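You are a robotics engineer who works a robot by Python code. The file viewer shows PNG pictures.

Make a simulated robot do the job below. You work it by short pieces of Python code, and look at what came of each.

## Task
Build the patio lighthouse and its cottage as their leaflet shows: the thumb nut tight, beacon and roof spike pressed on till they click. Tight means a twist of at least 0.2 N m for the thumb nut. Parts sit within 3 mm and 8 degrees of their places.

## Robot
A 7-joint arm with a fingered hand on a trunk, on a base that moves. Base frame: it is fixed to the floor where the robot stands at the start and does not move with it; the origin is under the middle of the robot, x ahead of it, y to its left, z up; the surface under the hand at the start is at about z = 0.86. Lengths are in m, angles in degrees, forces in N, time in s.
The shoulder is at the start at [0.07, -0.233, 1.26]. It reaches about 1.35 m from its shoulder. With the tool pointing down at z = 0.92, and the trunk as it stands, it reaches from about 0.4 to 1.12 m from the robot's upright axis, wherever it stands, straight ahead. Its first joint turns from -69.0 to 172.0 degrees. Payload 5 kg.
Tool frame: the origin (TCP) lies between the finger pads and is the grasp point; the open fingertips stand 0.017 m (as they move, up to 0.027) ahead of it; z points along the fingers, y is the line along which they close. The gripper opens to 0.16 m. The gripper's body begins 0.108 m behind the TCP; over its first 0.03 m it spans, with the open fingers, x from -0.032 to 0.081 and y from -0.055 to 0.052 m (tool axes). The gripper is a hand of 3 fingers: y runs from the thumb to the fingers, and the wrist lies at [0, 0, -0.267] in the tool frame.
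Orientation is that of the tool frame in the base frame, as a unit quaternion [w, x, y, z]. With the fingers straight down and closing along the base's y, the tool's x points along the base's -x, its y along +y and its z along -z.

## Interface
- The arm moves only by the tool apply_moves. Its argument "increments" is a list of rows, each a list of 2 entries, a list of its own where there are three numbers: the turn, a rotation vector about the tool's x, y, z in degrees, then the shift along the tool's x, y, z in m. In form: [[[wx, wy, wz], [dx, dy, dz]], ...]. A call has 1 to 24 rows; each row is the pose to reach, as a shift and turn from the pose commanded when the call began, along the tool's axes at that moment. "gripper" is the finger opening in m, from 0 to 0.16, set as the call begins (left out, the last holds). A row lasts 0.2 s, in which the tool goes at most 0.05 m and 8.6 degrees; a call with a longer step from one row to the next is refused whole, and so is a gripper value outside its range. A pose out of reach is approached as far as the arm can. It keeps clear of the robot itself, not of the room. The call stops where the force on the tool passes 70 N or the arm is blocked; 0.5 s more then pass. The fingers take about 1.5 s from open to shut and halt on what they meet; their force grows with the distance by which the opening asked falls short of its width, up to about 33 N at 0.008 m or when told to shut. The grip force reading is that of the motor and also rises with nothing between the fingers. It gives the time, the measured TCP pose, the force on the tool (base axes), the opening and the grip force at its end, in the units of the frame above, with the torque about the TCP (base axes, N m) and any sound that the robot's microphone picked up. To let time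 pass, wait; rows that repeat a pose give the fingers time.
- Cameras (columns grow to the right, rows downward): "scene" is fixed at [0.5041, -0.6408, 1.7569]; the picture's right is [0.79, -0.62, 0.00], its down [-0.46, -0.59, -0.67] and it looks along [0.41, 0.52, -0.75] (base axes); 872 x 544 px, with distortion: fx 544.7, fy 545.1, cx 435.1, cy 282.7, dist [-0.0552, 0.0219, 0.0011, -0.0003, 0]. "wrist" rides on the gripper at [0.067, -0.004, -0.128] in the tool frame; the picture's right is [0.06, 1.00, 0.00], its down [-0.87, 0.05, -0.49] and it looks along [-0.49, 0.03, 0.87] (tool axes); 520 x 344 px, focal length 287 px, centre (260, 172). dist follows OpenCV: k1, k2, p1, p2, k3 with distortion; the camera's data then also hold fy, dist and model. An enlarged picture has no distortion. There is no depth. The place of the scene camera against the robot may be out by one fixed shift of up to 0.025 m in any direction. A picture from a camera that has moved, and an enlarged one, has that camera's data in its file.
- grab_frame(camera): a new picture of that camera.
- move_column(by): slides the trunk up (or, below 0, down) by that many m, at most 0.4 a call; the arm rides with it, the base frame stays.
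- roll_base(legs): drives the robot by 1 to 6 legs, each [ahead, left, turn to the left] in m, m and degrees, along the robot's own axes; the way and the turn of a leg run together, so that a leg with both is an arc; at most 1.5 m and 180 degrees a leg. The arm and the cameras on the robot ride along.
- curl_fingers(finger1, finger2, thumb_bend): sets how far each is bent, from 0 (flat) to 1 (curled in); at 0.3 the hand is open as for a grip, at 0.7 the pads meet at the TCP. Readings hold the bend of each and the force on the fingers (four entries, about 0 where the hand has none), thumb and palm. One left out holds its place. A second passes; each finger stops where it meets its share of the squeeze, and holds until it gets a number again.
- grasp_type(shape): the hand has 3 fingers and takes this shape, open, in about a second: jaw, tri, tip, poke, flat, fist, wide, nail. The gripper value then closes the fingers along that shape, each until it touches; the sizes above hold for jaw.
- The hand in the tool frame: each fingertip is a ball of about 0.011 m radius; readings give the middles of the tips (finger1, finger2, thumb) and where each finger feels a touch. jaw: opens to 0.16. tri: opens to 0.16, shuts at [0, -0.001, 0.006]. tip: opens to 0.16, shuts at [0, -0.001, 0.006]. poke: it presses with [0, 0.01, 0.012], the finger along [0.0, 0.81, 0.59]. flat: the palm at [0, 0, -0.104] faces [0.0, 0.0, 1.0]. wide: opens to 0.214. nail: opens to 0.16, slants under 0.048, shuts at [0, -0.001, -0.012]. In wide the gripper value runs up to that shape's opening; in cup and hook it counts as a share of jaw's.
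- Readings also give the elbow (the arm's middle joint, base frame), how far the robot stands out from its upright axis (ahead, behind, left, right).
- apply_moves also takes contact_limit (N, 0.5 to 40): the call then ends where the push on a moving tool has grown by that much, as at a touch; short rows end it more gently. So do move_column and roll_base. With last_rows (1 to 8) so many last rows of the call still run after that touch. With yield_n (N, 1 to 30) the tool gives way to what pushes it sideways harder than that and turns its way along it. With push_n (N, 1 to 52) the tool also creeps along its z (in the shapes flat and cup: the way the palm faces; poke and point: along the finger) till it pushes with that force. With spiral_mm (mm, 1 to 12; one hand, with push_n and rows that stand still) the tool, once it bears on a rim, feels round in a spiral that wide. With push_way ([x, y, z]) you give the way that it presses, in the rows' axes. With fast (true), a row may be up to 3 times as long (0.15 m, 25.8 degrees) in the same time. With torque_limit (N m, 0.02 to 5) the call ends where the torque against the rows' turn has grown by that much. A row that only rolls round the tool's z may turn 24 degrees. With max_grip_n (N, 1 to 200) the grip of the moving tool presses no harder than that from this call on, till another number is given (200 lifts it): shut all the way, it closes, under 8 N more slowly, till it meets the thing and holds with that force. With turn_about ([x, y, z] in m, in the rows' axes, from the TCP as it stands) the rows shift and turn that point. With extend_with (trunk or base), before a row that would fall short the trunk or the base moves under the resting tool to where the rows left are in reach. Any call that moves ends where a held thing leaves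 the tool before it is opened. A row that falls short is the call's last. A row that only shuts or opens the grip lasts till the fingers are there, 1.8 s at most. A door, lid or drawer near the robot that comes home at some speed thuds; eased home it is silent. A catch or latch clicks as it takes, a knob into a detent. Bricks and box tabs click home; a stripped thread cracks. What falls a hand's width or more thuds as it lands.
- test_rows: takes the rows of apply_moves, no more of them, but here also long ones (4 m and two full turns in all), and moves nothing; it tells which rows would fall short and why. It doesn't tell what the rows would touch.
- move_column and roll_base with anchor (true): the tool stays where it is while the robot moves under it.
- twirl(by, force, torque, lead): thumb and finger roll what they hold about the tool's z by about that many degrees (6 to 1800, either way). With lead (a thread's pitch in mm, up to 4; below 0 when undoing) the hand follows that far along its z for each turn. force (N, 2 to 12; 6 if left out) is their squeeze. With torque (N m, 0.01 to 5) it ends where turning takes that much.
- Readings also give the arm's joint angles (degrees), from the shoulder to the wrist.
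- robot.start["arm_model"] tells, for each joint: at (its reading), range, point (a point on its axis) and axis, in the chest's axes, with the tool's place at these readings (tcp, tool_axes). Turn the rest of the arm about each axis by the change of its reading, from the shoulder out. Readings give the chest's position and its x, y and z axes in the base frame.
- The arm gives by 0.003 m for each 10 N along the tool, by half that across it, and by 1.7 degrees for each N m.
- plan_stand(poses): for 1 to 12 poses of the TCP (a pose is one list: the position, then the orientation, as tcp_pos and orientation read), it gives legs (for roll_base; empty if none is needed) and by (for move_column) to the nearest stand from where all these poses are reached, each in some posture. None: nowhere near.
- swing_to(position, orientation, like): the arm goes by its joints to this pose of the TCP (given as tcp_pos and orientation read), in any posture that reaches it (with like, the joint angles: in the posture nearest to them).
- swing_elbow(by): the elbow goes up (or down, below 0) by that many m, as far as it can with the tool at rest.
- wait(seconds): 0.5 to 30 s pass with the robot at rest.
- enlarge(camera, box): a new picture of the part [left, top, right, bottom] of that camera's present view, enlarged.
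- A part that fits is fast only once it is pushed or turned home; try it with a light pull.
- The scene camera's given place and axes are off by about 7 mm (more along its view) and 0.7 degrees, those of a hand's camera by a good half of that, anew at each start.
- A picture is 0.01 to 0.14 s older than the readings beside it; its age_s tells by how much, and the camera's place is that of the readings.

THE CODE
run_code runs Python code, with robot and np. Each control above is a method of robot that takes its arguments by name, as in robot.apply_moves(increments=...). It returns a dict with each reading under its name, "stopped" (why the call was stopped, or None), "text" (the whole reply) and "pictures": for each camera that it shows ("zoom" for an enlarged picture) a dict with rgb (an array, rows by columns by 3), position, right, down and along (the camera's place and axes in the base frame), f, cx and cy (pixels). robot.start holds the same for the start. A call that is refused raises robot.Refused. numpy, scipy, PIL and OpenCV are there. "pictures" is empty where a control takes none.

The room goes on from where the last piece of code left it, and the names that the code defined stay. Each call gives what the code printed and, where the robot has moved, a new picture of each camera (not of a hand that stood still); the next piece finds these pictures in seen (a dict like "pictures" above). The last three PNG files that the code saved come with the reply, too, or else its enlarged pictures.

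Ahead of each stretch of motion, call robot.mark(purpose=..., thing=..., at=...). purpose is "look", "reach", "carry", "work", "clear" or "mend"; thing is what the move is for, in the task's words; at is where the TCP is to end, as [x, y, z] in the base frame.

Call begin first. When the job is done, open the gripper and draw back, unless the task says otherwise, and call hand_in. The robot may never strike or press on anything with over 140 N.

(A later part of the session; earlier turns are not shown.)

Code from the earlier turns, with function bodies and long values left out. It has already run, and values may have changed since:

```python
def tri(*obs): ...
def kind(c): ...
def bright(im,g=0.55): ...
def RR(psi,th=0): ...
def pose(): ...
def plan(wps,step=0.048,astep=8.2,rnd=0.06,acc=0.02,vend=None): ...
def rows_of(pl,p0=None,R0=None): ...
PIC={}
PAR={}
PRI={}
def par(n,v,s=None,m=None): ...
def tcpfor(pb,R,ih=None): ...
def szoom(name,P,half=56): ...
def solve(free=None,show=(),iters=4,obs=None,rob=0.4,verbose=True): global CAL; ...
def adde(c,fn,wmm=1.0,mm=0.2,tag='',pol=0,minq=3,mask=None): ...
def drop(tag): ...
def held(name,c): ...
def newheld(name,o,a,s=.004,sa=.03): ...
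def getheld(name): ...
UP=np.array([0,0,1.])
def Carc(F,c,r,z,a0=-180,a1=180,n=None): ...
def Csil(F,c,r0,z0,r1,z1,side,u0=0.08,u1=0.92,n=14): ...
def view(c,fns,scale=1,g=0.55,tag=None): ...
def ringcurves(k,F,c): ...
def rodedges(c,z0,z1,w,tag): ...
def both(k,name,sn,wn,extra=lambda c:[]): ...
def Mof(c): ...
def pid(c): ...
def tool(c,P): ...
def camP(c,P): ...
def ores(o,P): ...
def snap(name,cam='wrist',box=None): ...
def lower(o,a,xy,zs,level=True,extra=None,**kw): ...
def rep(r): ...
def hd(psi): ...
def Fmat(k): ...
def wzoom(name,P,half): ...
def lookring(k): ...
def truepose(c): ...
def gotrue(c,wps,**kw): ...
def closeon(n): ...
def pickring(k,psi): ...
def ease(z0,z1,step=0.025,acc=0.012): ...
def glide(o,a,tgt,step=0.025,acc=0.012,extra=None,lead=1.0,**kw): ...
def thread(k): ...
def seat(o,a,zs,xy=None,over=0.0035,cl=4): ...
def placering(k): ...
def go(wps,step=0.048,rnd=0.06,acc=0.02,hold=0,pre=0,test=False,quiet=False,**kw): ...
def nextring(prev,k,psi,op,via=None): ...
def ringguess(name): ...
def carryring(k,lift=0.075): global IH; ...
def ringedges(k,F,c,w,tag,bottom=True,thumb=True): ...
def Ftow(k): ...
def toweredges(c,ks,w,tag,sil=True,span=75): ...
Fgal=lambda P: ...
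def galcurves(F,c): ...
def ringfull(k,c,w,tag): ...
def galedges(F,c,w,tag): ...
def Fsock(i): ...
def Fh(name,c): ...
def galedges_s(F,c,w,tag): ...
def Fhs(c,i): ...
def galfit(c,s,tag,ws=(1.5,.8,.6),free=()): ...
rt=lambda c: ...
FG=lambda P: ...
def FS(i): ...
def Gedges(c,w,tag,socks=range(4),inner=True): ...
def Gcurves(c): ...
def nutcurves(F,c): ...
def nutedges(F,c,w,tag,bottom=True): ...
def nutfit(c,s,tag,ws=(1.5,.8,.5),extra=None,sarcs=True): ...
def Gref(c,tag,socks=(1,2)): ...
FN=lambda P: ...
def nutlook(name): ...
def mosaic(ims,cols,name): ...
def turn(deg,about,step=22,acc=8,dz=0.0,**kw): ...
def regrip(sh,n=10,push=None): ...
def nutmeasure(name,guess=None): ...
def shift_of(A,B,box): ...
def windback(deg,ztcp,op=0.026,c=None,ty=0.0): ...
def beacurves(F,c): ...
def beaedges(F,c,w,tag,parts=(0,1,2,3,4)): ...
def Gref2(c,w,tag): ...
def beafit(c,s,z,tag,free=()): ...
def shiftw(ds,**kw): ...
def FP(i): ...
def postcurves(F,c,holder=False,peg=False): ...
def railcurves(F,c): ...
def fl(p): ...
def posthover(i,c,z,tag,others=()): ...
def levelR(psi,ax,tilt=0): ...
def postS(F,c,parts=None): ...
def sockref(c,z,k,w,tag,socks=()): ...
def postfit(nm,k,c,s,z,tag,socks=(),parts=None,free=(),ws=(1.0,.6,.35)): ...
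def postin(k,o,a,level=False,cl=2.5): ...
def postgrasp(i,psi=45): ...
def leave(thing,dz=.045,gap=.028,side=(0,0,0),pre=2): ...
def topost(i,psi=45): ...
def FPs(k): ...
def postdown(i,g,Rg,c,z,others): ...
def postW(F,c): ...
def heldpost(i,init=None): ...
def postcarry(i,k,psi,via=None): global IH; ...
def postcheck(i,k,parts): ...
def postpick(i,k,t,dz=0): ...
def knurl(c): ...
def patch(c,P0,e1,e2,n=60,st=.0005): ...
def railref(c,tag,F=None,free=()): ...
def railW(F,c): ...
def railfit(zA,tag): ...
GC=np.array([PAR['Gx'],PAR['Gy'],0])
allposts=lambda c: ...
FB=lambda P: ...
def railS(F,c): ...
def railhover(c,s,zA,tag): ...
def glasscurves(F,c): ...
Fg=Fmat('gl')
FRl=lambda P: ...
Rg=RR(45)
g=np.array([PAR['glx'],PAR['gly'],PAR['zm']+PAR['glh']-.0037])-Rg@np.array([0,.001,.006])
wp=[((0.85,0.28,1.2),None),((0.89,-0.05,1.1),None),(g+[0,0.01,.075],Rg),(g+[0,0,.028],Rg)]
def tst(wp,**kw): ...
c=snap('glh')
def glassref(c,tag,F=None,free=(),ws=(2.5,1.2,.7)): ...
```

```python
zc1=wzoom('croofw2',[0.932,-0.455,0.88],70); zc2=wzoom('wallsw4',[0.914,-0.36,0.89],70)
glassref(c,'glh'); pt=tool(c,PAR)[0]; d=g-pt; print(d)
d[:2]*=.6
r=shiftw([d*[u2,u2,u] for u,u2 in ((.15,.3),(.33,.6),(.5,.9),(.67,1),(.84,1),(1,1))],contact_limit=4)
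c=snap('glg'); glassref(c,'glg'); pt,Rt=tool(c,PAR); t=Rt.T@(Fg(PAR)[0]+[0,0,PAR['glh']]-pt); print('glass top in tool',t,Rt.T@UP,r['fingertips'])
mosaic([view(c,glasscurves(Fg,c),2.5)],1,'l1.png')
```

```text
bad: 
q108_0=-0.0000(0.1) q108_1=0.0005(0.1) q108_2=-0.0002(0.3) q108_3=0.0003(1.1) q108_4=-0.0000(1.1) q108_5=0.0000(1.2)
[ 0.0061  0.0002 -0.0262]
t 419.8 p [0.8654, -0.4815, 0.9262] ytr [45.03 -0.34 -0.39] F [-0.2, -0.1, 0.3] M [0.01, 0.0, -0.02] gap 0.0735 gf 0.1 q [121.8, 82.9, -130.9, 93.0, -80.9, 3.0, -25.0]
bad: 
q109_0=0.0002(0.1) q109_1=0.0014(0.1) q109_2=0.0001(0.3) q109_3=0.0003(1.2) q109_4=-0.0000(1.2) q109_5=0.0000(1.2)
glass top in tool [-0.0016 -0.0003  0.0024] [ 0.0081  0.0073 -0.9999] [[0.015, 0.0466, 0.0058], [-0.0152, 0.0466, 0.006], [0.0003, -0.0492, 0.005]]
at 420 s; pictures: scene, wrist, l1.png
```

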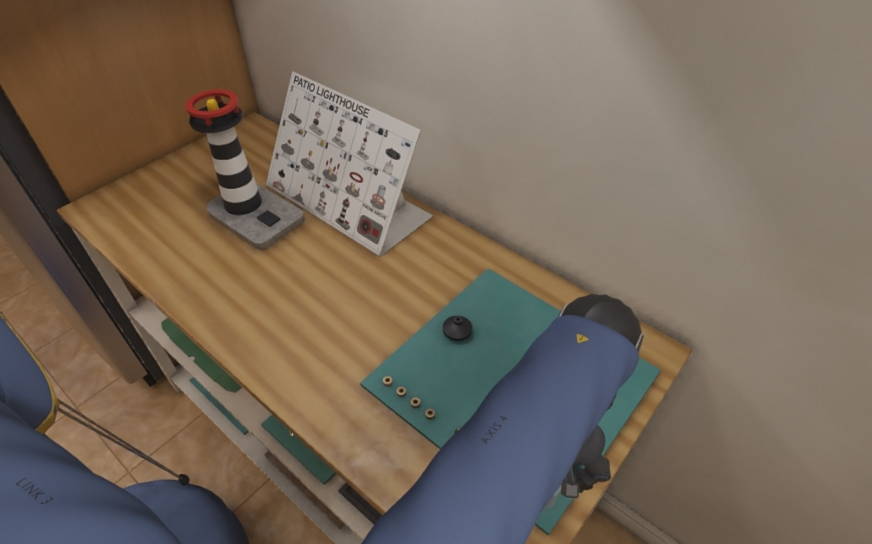

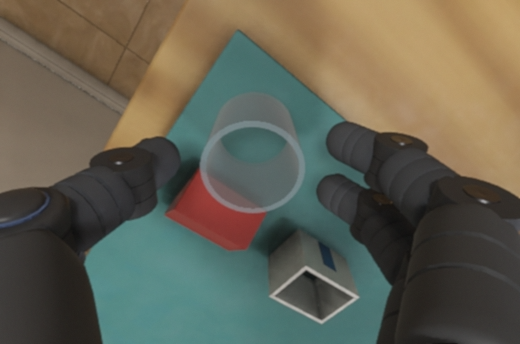

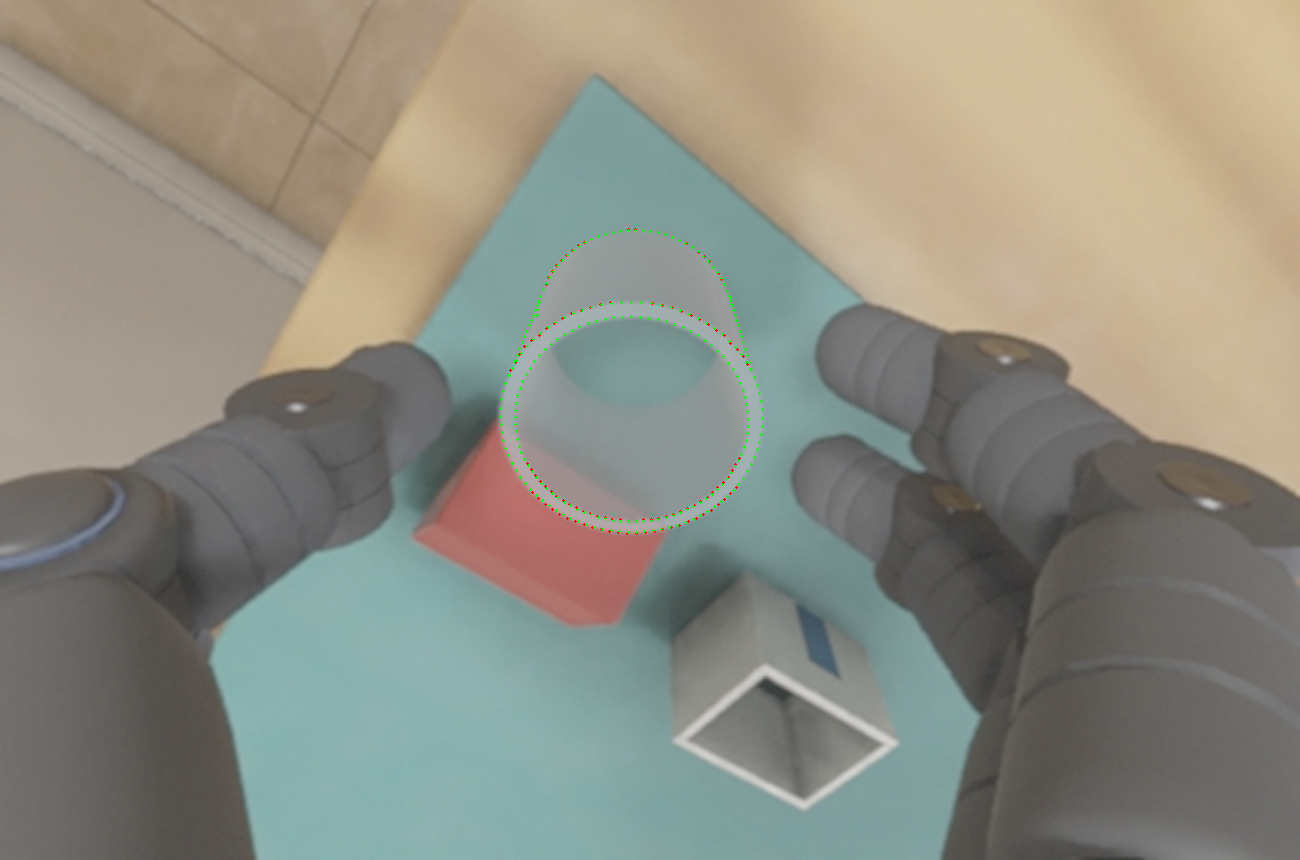

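```python
r=regrip([-.0016,-.001,.0003],8)
c=snap('glc'); pt,Rt=tool(c,PAR)
newheld('hL',[0,.0005,.0572],[0,0,-1],s=.002,sa=.03); PRI['hLz']=(.0572,.0005)
glassref(c,'glc',held('hL',c),['hL']); print(held('hL',c)(PAR))
mosaic([view(c,glasscurves(held('hL',c),c),2.5)],1,'l1.png')
IH=getheld('hL'); Rp=levelR(45,IH[1]); p,R=pose()
h=tcpfor(GC+[0,0,1.172],Rp); print(h)
for up1,mid in [([0,0.005,.05],(0.88,-0.05,1.03)),([0,0.02,.055],(0.89,-0.05,1.02)),([0,0.03,.055],(0.89,-0.05,1.0))]:
    print(up1,mid,tst([(p+[0,0,.015],R),(p+up1,R),(mid,None)],acc=.02))
```

```text
t 421.7 p [0.8678, -0.4788, 0.9251] ytr [45.03 -0.34 -0.39] F [0.4, -0.6, 0.6] M [0.03, -0.01, -0.01] gap 0.0453 gf 8.1 q [121.6, 82.8, -130.8, 92.8, -80.7, 3.1, -25.0]
   | mean force: [0.23, -0.19, 0.38]
   | touch: [[0.0107, 0.0254, 0.0053], [-0.0114, 0.0271, 0.0062], [0.0, -0.0237, 0.0048]]
[[0.0147, 0.0326, 0.0063], [-0.0146, 0.0333, 0.0067], [-0.0007, -0.0329, 0.004]] [3.5, 4.1, 0.0, 0.0, 7.9, 0.0]
bad: 
hLx=-0.0005(0.2) hLy=0.0000(0.2) hLz=0.0565(0.3) hLa=0.0055(3.6) hLb=0.0175(5.2)
(array([ 0.8678, -0.4785,  0.8694]), array([-0.0074,  0.0062,  1.    ]))
[0.8119 0.4918 1.2285]
[0, 0.005, 0.05] (0.88, -0.05, 1.03) (13, 'every row is in reach')
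[0, 0.02, 0.055] (0.89, -0.05, 1.02) (12, 'every row is in reach')
[0, 0.03, 0.055] (0.89, -0.05, 1.0) (12, 'every row is in reach')
at 422 s; pictures: scene, wrist, l1.png
```

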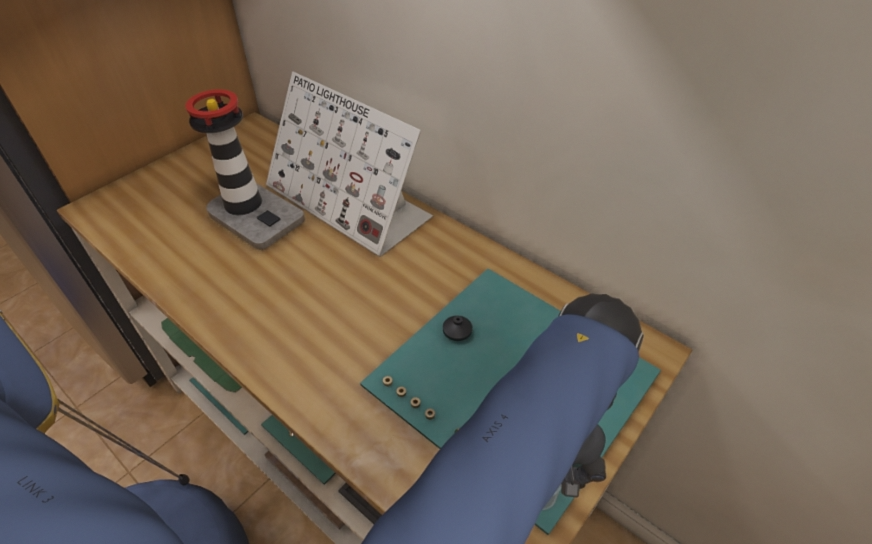

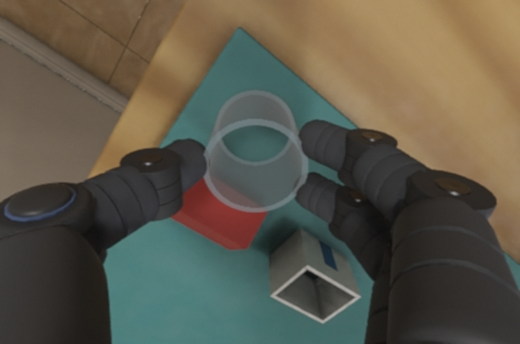

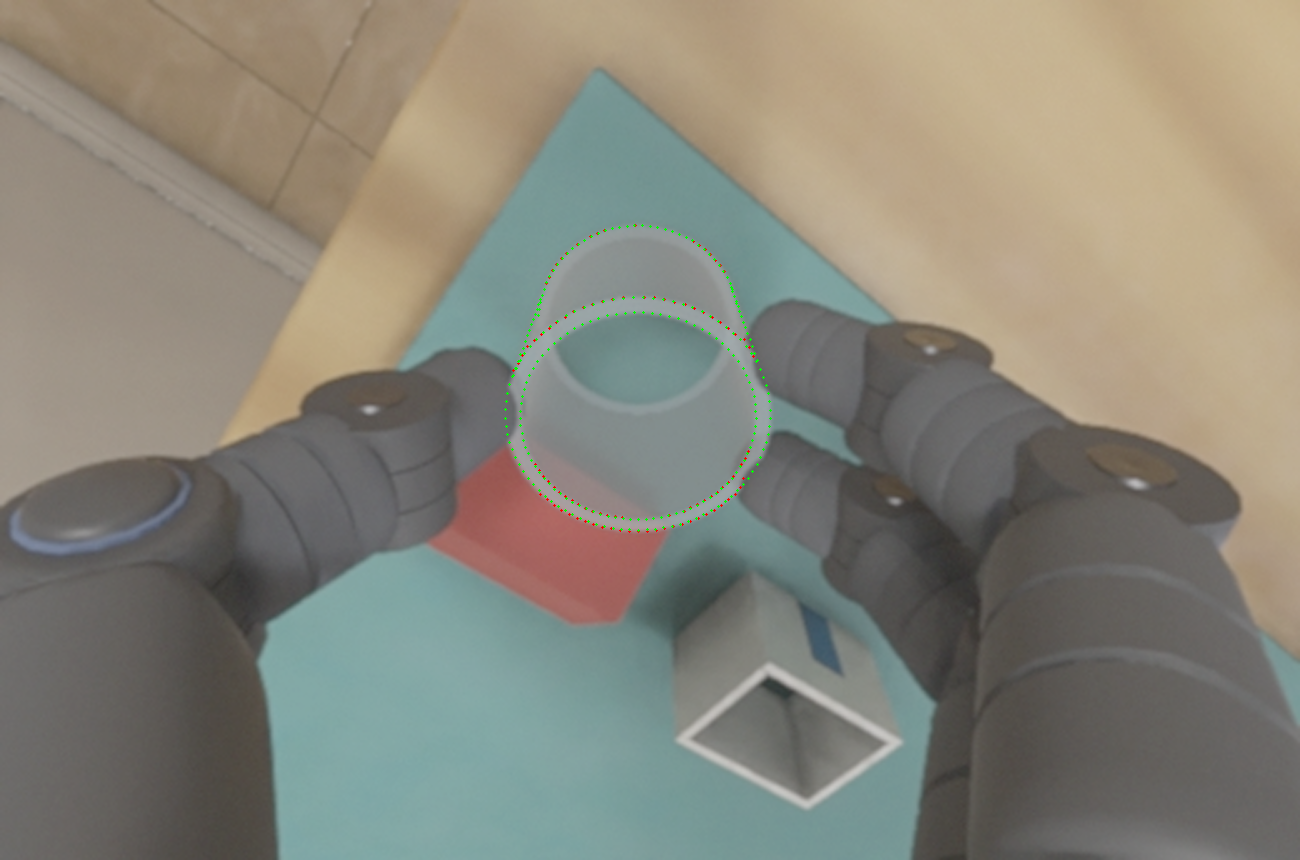

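```python
robot.mark(purpose='carry',thing='glass cylinder',at=fl(tcpfor(GC+[0,0,PAR['Gz']],Rp)))
r=go([(p+[0,0,.02],R),(p+[0,0.04,.056],R)],step=.03,acc=.012,rnd=.015); print(r['fingertips'],r['finger forces'])
c=snap('gll'); drop('glc'); PRI['hLz']=(.0568,.001); glassref(c,'gll',held('hL',c),['hL'])
zc3=wzoom('wallsw5',[0.914,-0.36,0.89],70)
mosaic([view(c,glasscurves(held('hL',c),c),2.5)],1,'l1.png')
IH=getheld('hL'); Rp=levelR(45,IH[1]); h=tcpfor(GC+[0,0,1.170],Rp)
wp=[((0.88,-0.03,1.06),None),((0.835,0.34,1.245),None),((h[0],h[1],1.245),Rp),(h,Rp)]
print(tst(wp,acc=.025,rnd=.05))
```

```text
t 423.2 p [0.8675, -0.4405, 0.983] ytr [44.92 -0.38 -0.28] F [0.0, -0.6, -0.6] M [-0.01, 0.0, -0.01] gap 0.0456 gf 7.8 q [131.7, 80.9, -136.0, 97.4, -84.9, 5.1, -19.8]
   | touch: [[0.011, 0.0243, 0.0051], [-0.011, 0.0272, 0.0064], [-0.0002, -0.025, 0.0051]]
[[0.0147, 0.0326, 0.0063], [-0.0146, 0.0333, 0.0067], [0.0004, -0.034, 0.0043]] [3.6, 4.2, 0.0, 0.0, 8.0, 0.0]
bad: 
hLx=-0.0001(0.2) hLy=0.0001(0.2) hLz=0.0562(0.3) hLa=-0.0018(3.6) hLb=0.0142(5.4)
(23, 'every row is in reach')
at 423 s; pictures: scene, wrist, l1.png
```

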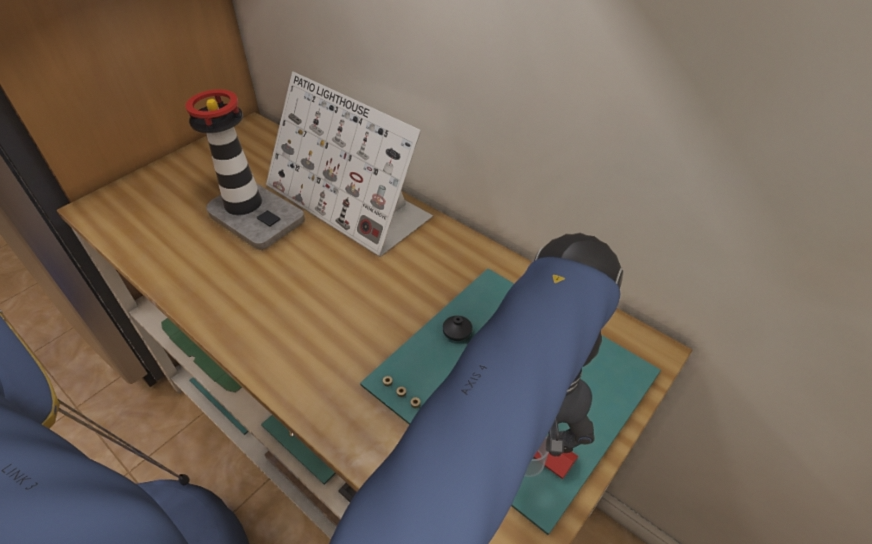

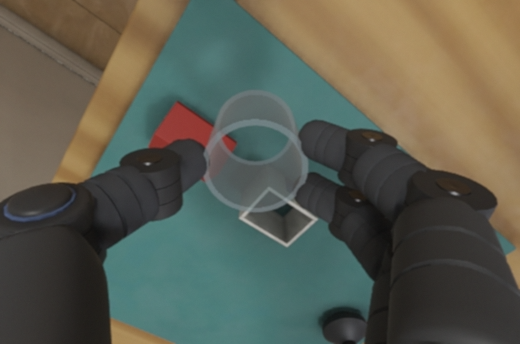

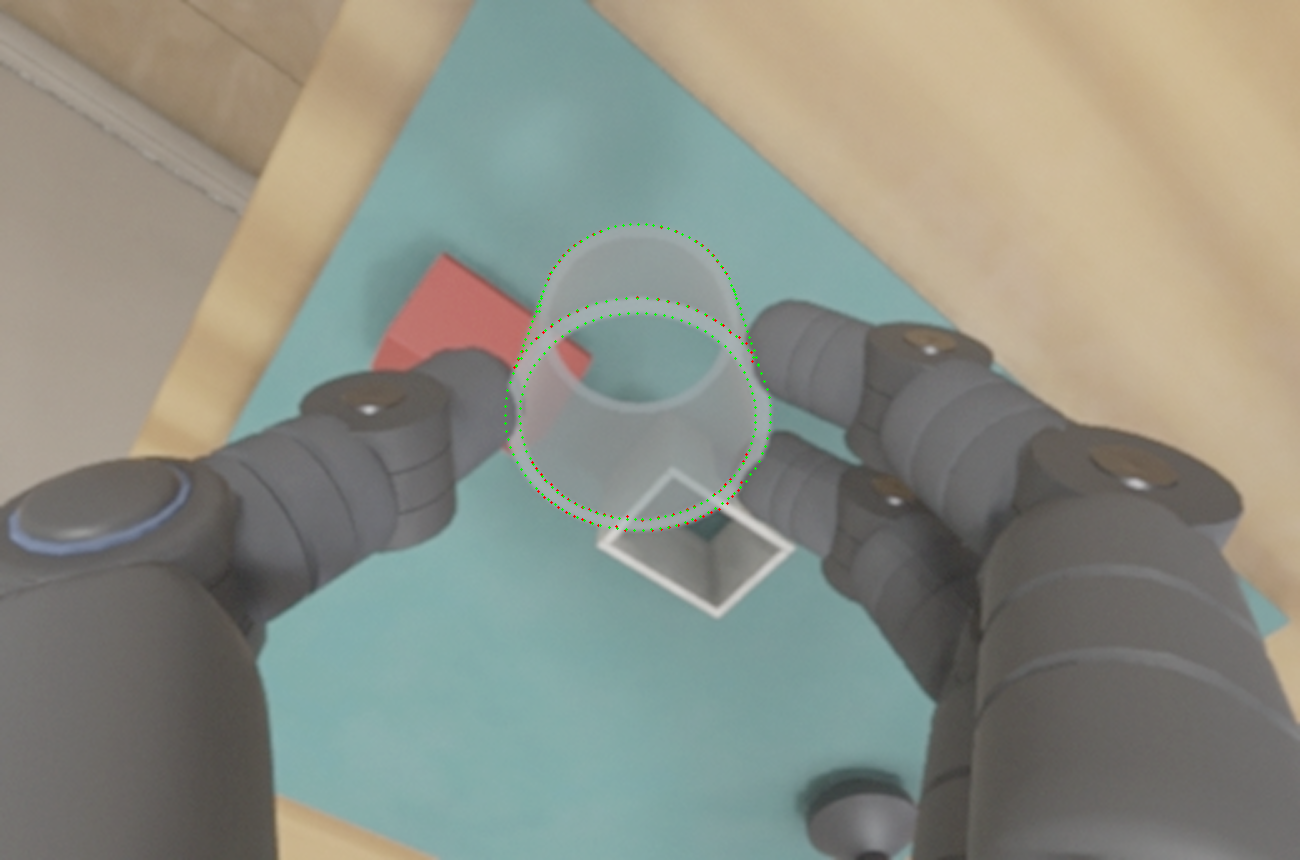

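```python
h=tcpfor(GC+[0,0,1.150],Rp)
wp=[((0.88,-0.03,1.06),None),((0.835,0.34,1.245),None),((h[0],h[1],1.25),Rp),(h,Rp)]
print(tst(wp,acc=.025,rnd=.05))
r=go(wp,step=.0497,acc=.025,rnd=.05); print(r['fingertips'],r['finger forces'])
c=snap('gl2'); pt,Rt=tool(c,PAR); zA=wzoom('gl2a',pt+Rt@[0,0,.035],110); s=szoom('gl2s',GC+[0,0,1.168],48)
drop('gll'); glassref(c,'gl2c',held('hL',c),['hL'])
mosaic([view(s,glasscurves(held('hL',s),s)+railS(FRl,s)),view(zA,glasscurves(held('hL',zA),zA)+[Carc(FRl,zA,'railr','railh'),Carc(FG,zA,'gir','gih'),Carc(FB,zA,'beaR','beaH')],1.6)],2,'l1.png')
print(held('hL',c)(PAR),GC)
```

```text
(23, 'every row is in reach')
t 428.9 p [0.8141, 0.4906, 1.2081] ytr [44.78  0.35 -0.85] F [-0.6, -0.5, 1.0] M [0.0, -0.01, 0.0] gap 0.0456 gf 8.0 q [126.6, 1.0, -112.1, 90.3, -67.4, 36.5, 55.8]
   | touch: [[0.0108, 0.0244, 0.0059], [-0.0114, 0.0264, 0.0064], [-0.0003, -0.0252, 0.0059]]
[[0.0148, 0.0324, 0.006], [-0.0146, 0.0333, 0.0067], [-0.0002, -0.033, 0.0039]] [3.4, 4.3, 0.1, 0.0, 7.6, 0.0]
bad: 
hLx=0.0003(0.2) hLy=-0.0001(0.2) hLz=0.0557(0.3) hLa=-0.0105(3.7) hLb=0.0146(5.5)
(array([0.8134, 0.4915, 1.1516]), array([0.0054, 0.004 , 1.    ])) [0.8113 0.4927 0.    ]
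at 429 s; pictures: scene, wrist, l1.png
```

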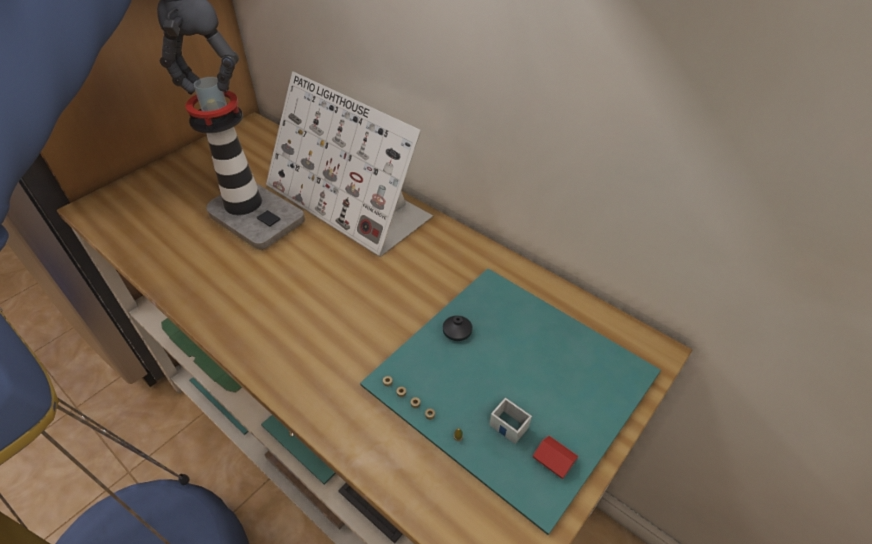

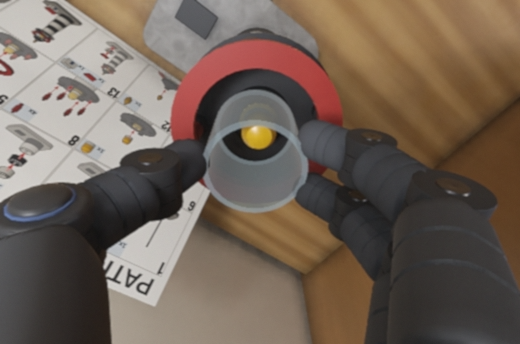

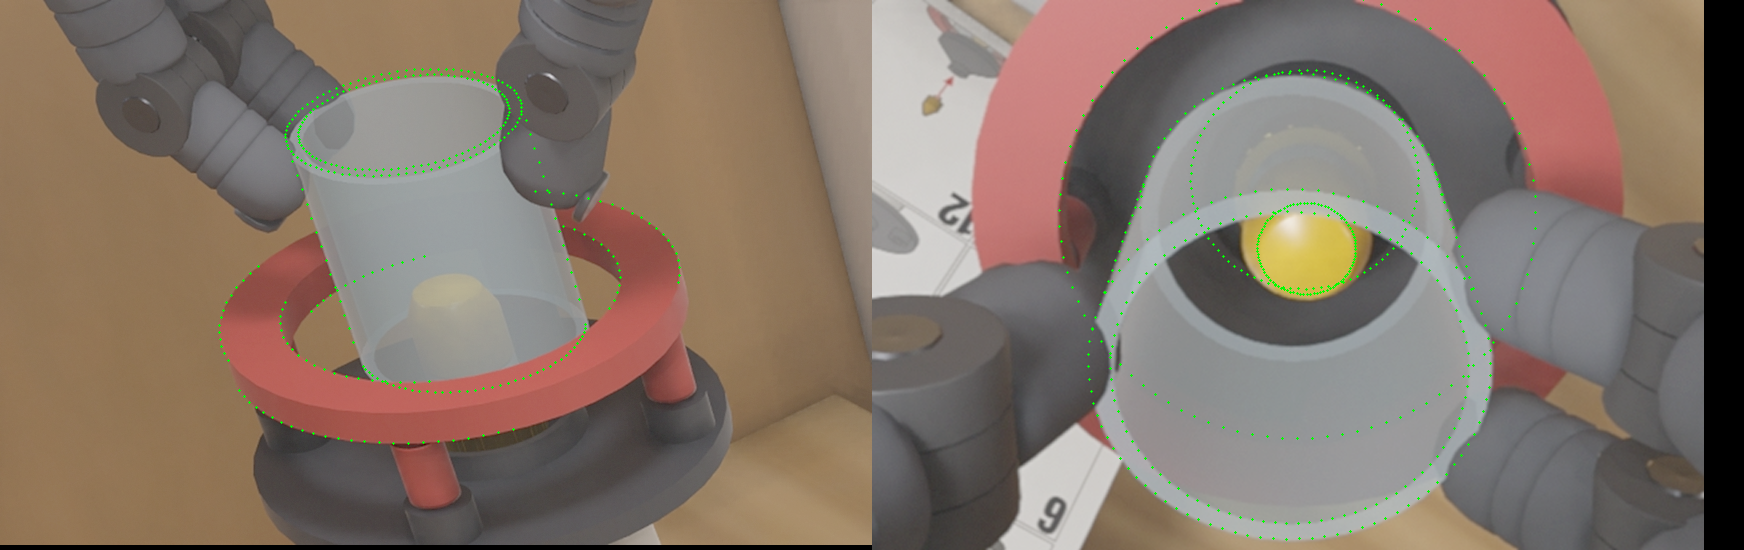

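```python
def glW(F,c): return [Carc(F,c,'glR','glh',-50,50),Carc(F,c,'glR','glh',130,230),Carc(F,c,'glr','glh',-50,50),Carc(F,c,'glR',0,-60,60),Carc(F,c,'glr',0,110,250)]
def glS(F,c,lo=.15): return [Carc(F,c,'glR','glh',125,215),Carc(F,c,'glR','glh',-70,40),Csil(F,c,'glR',0,'glR','glh',1,lo+.1,.6),Csil(F,c,'glR',0,'glR','glh',-1,lo,.7)]
def glhover(c,s,zA,tag,lo=.15,bottom=True):
    for t_ in ('gl2','gl3','gl4'): drop(t_)
    PRI['hLz']=(.0565,.002)
    for w in (1.8,1.,.6,.4):
        drop(tag)
        for j,f in enumerate(glW(held('hL',zA),zA)[:5 if bottom else 3]): adde(zA,f,min(w,.8),tag=tag+'w%d'%j,mm=.15,minq=2)
        for j,f in enumerate(glS(held('hL',s),s,lo)): adde(s,f,w if j!=1 else min(w,.6),tag=tag+'s%d'%j,mm=.15,minq=2)
        for j,f in enumerate([Carc(FRl,zA,'railr','railh',-75,75),Carc(FRl,c,'railR','railh',-70,70)]): adde((zA,c)[j],f,max(w,.7),tag=tag+'g%d'%j,minq=2)
        solve(free=['hL',pid(c)],show=['hL',pid(c)] if w<.5 else (),verbose=w<.5)
    o,a=held('hL',c)(PAR); print(o,a,'offset',(o-GC)[:2]*1e3,'above floor',(o[2]-PAR['Gz'])*1e3)
    mosaic([view(s,glS(held('hL',s),s,lo)+[Carc(held('hL',s),s,'glR',0)]),view(zA,glW(held('hL',zA),zA)+[Carc(FRl,zA,'railr','railh',-75,75),Carc(FB,zA,'beaR','beaH')],1.6)],2,'l1.png'); return o,a
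PAR['hLz']=.0567
o,a=glhover(c,s,zA,'gl2')
```

```text
bad: 
hLx=-0.0003(0.1) hLy=0.0001(0.1) hLz=0.0561(0.2) hLa=-0.0085(1.5) hLb=0.0152(2.2) q112_0=0.0000(0.1) q112_1=-0.0003(0.1) q112_2=-0.0016(0.2) q112_3=0.0005(1.1) q112_4=-0.0003(1.1) q112_5=-0.0000(1.2)
[0.8137 0.4917 1.1495] [0.0032 0.0026 1.    ] offset [ 2.4669 -0.995 ] above floor 23.817913258198598
at 429 s; pictures: l1.png
```

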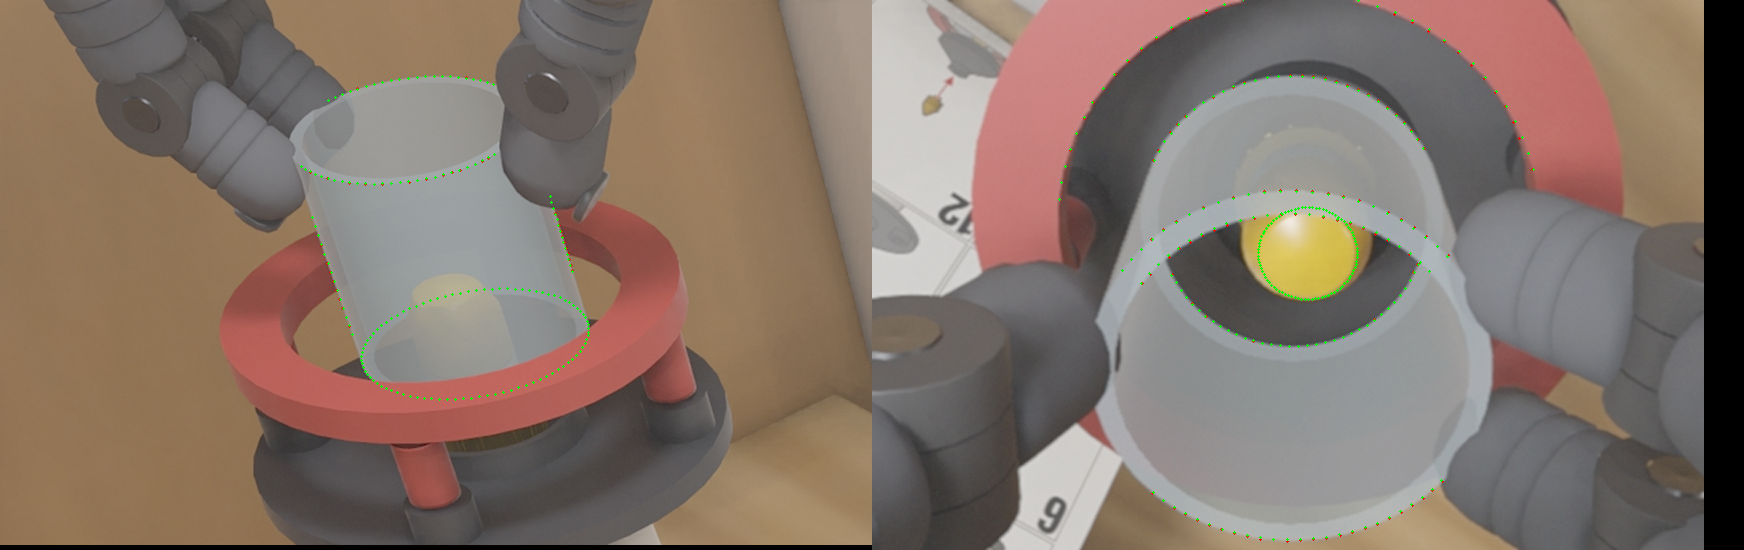

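```python
z0=pose()[0][2]; G=PAR['Gz']
r=lower(o,a,GC[:2],[G+.019,G+.014,G+.010,G+.007,G+.005,G+.003,G+.001,G-.0005,G-.002,G-.003],level=False,contact_limit=2.5)
print('bottom above floor %.1f'%((o[2]+pose()[0][2]-z0-G)*1e3),r['finger forces'])
c=snap('gl3'); pt,Rt=tool(c,PAR); zA=wzoom('gl3a',pt+Rt@[0,0,.035],130); s=szoom('gl3s',GC+[0,0,1.158],44)
o,a=glhover(c,s,zA,'gl3',lo=.45)
mosaic([view(s,[])],1,'l2.png')
```

```text
t 431.5 p [0.8114, 0.4928, 1.1836] ytr [44.78  0.41 -0.7 ] F [0.6, 0.5, 1.3] M [-0.01, -0.03, -0.01] gap 0.044 gf 7.9 q [124.9, 0.8, -112.1, 91.1, -66.9, 34.5, 56.8]
   | touch: [[0.0113, 0.0238, 0.0058], [-0.0111, 0.0264, 0.0058], [0.0002, -0.0245, 0.0051]]
   | stopped in row 10: the force on the tool changed by as much as was asked; the commanded pose now lies on the row's line, as far along as the tool got
bottom above floor -0.7 [3.6, 4.1, 0.1, 0.0, 7.6, 0.0]
bad: 
hLx=-0.0002(0.1) hLy=-0.0006(0.1) hLz=0.0563(0.2) hLa=-0.0082(1.7) hLb=0.0091(2.3) q113_0=0.0006(0.1) q113_1=-0.0006(0.1) q113_2=-0.0010(0.2) q113_3=0.0002(1.1) q113_4=-0.0002(1.2) q113_5=-0.0000(1.2)
[0.8117 0.4933 1.1259] [ 0.0067 -0.0007  1.    ] offset [0.4231 0.5574] above floor 0.20839268844463632
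at 431 s; pictures: scene, wrist, l1.png, l2.png
```

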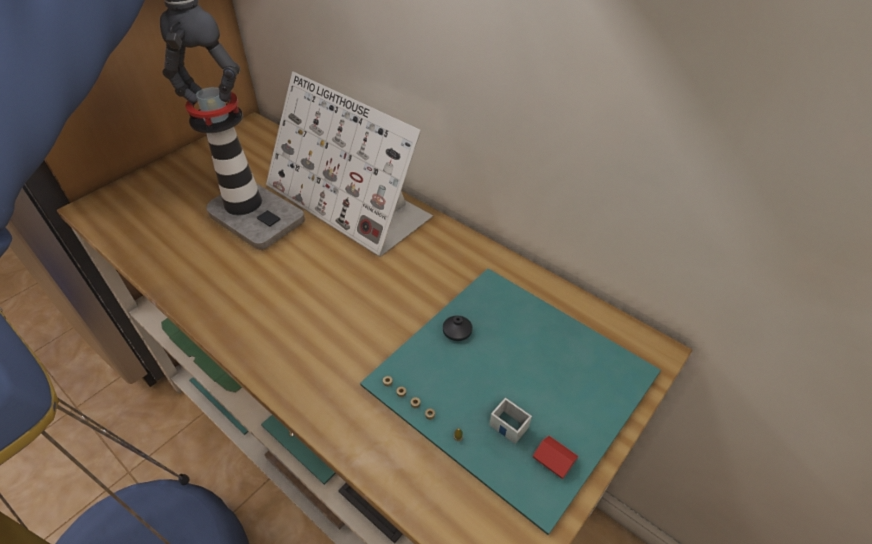

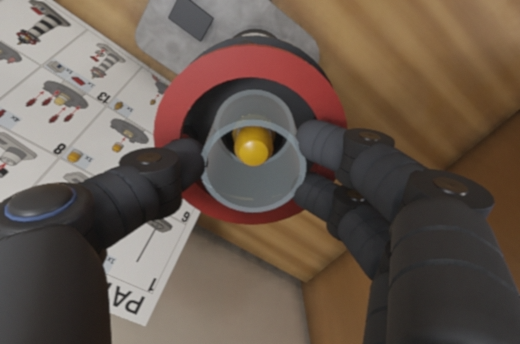

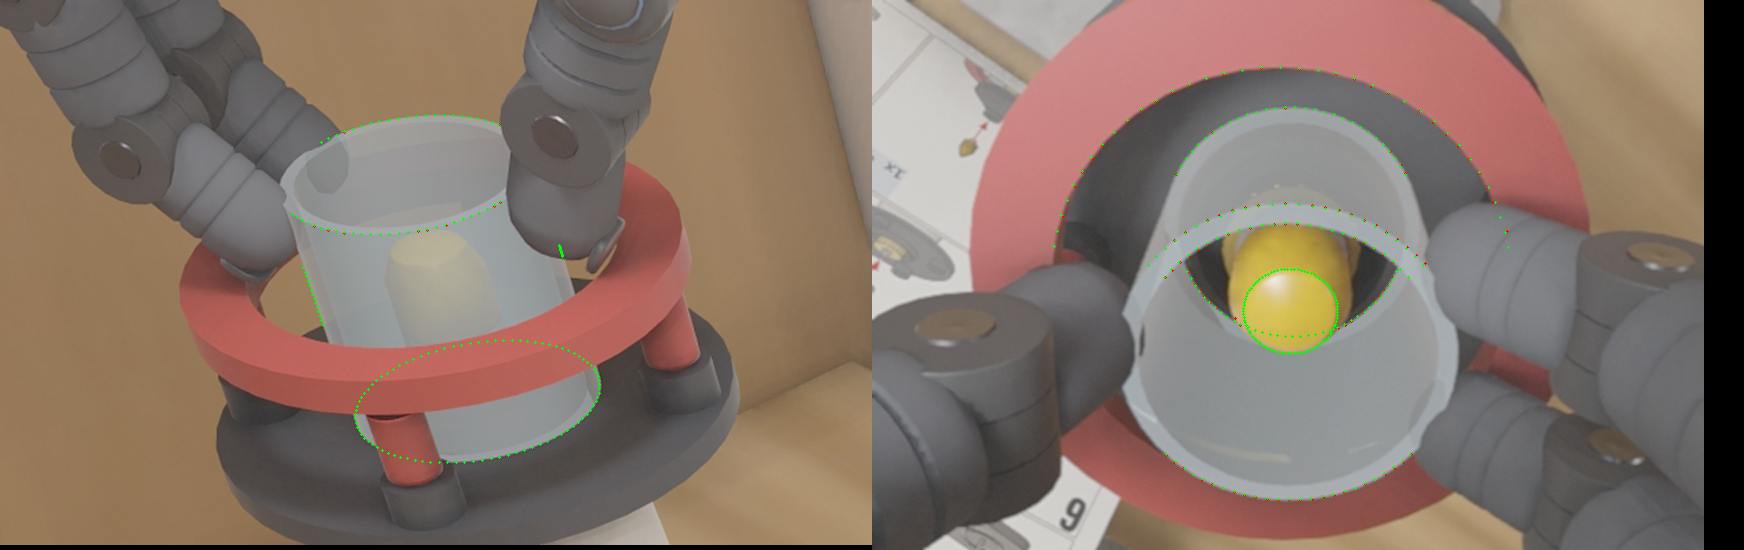

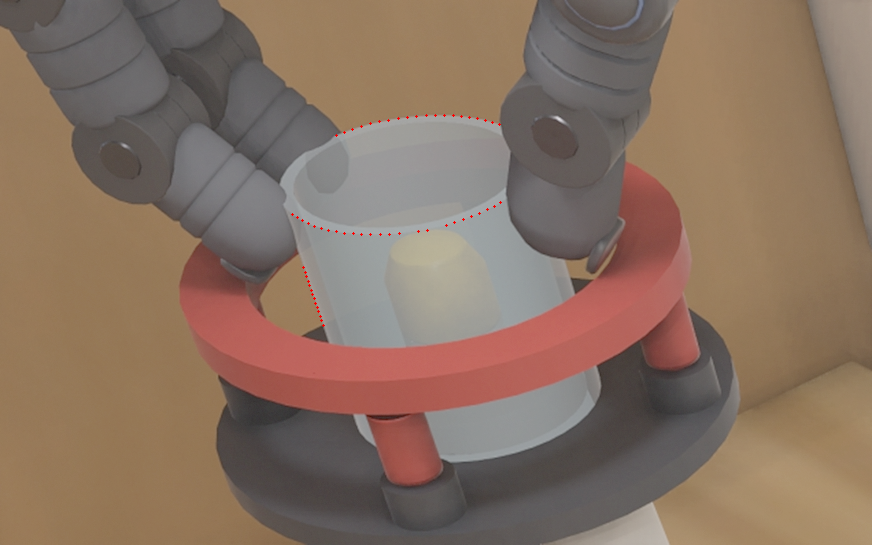

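```python
for n_,v in dict(rfx=.9815,rfy=-.137,rfR=.030,rf0=.004,rf1=.010,rfb=.0092,rf2=.024,rf3=.032,rfh=.0036).items(): par(n_,v,.003)
Frf=Fmat('rf')
def roofcurves(F,c): return [Carc(F,c,'rfR','rf0',-75,75),Carc(F,c,'rfR','rf1',-110,110),Carc(F,c,'rfb','rf2',-70,70,n=16),Carc(F,c,'rfb','rf3',n=36),Carc(F,c,'rfh','rf3',n=20)]
srf=szoom('roof2',[.9815,-.137,.883],30)
pics=[srf,PIC['roofw3'],PIC['roofw4'],PIC['roofw']]
mosaic([view(k,roofcurves(Frf,k),1 if kind(k)=='scene' else 1.6) for k in pics],2,'l1.png')
```

```text
at 431 s; pictures: l1.png
```

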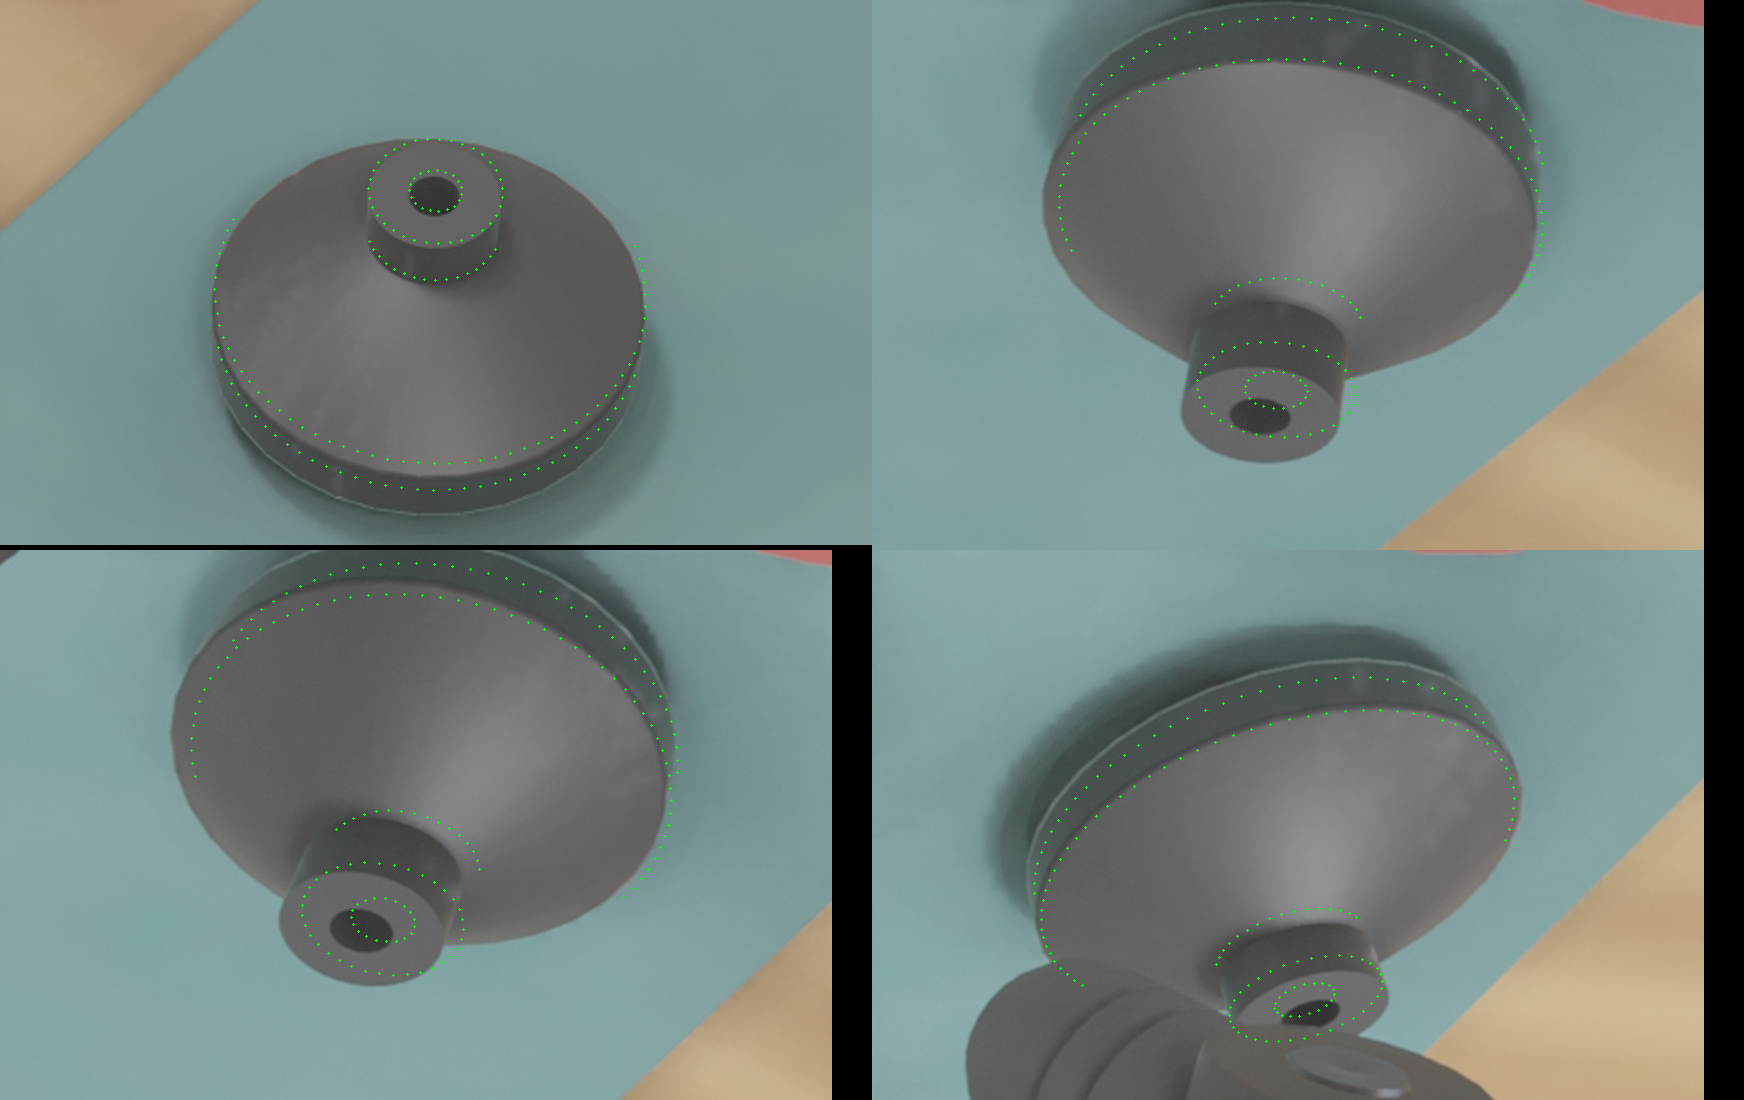

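```python
pb,e=tri((camP(srf,PAR),434,195),(camP(pics[1],PAR),(1260-872)/1.6,416/1.6),(camP(pics[2],PAR),361/1.6,380/1.6)); print(pb-[0,0,PAR['zm']],e)
PAR['rfx'],PAR['rfy']=pb[:2]; H=pb[2]-PAR['zm']
for n_,v in dict(rf3=H,rf2=H-.008,rf1=H-.0245,rf0=H-.0325).items(): par(n_,v,.005)
for w in (1.5,1.,.5,.3):
    drop('RF')
    for k in pics[:3]+[PIC['roofw2']]:
        for j,f in enumerate(roofcurves(Frf,k)): adde(k,f,w,tag='RF%d'%j,minq=1.5)
    solve(free=['rf',pid(pics[1])],show=['rf'] if w<.4 else (),verbose=w<.4)
mosaic([view(k,roofcurves(Frf,k),1 if kind(k)=='scene' else 1.6) for k in pics],2,'l1.png')
k11=snap('lf11','scene',[283-22,180-13.75,283+22,180+13.75]); k12=snap('lf12','scene',[301-22,192-13.75,301+22,192+13.75])
mosaic([bright(k11['rgb'],.7),bright(k12['rgb'],.7)],2,'l2.png')
```

```text
[ 0.9773 -0.1414  0.0389] [np.float64(0.00020736378071277867), np.float64(0.00046961625520761216), np.float64(0.00038423990769288074)]
bad: 
rfx=0.9773(0.2) rfy=-0.1413(0.1) rfR=0.0297(0.1) rf0=0.0061(0.2) rf1=0.0149(0.2) rfb=0.0090(0.1) rf2=0.0304(0.2) rf3=0.0385(0.1) rfh=0.0034(0.1)
at 431 s; pictures: l1.png, l2.png
```

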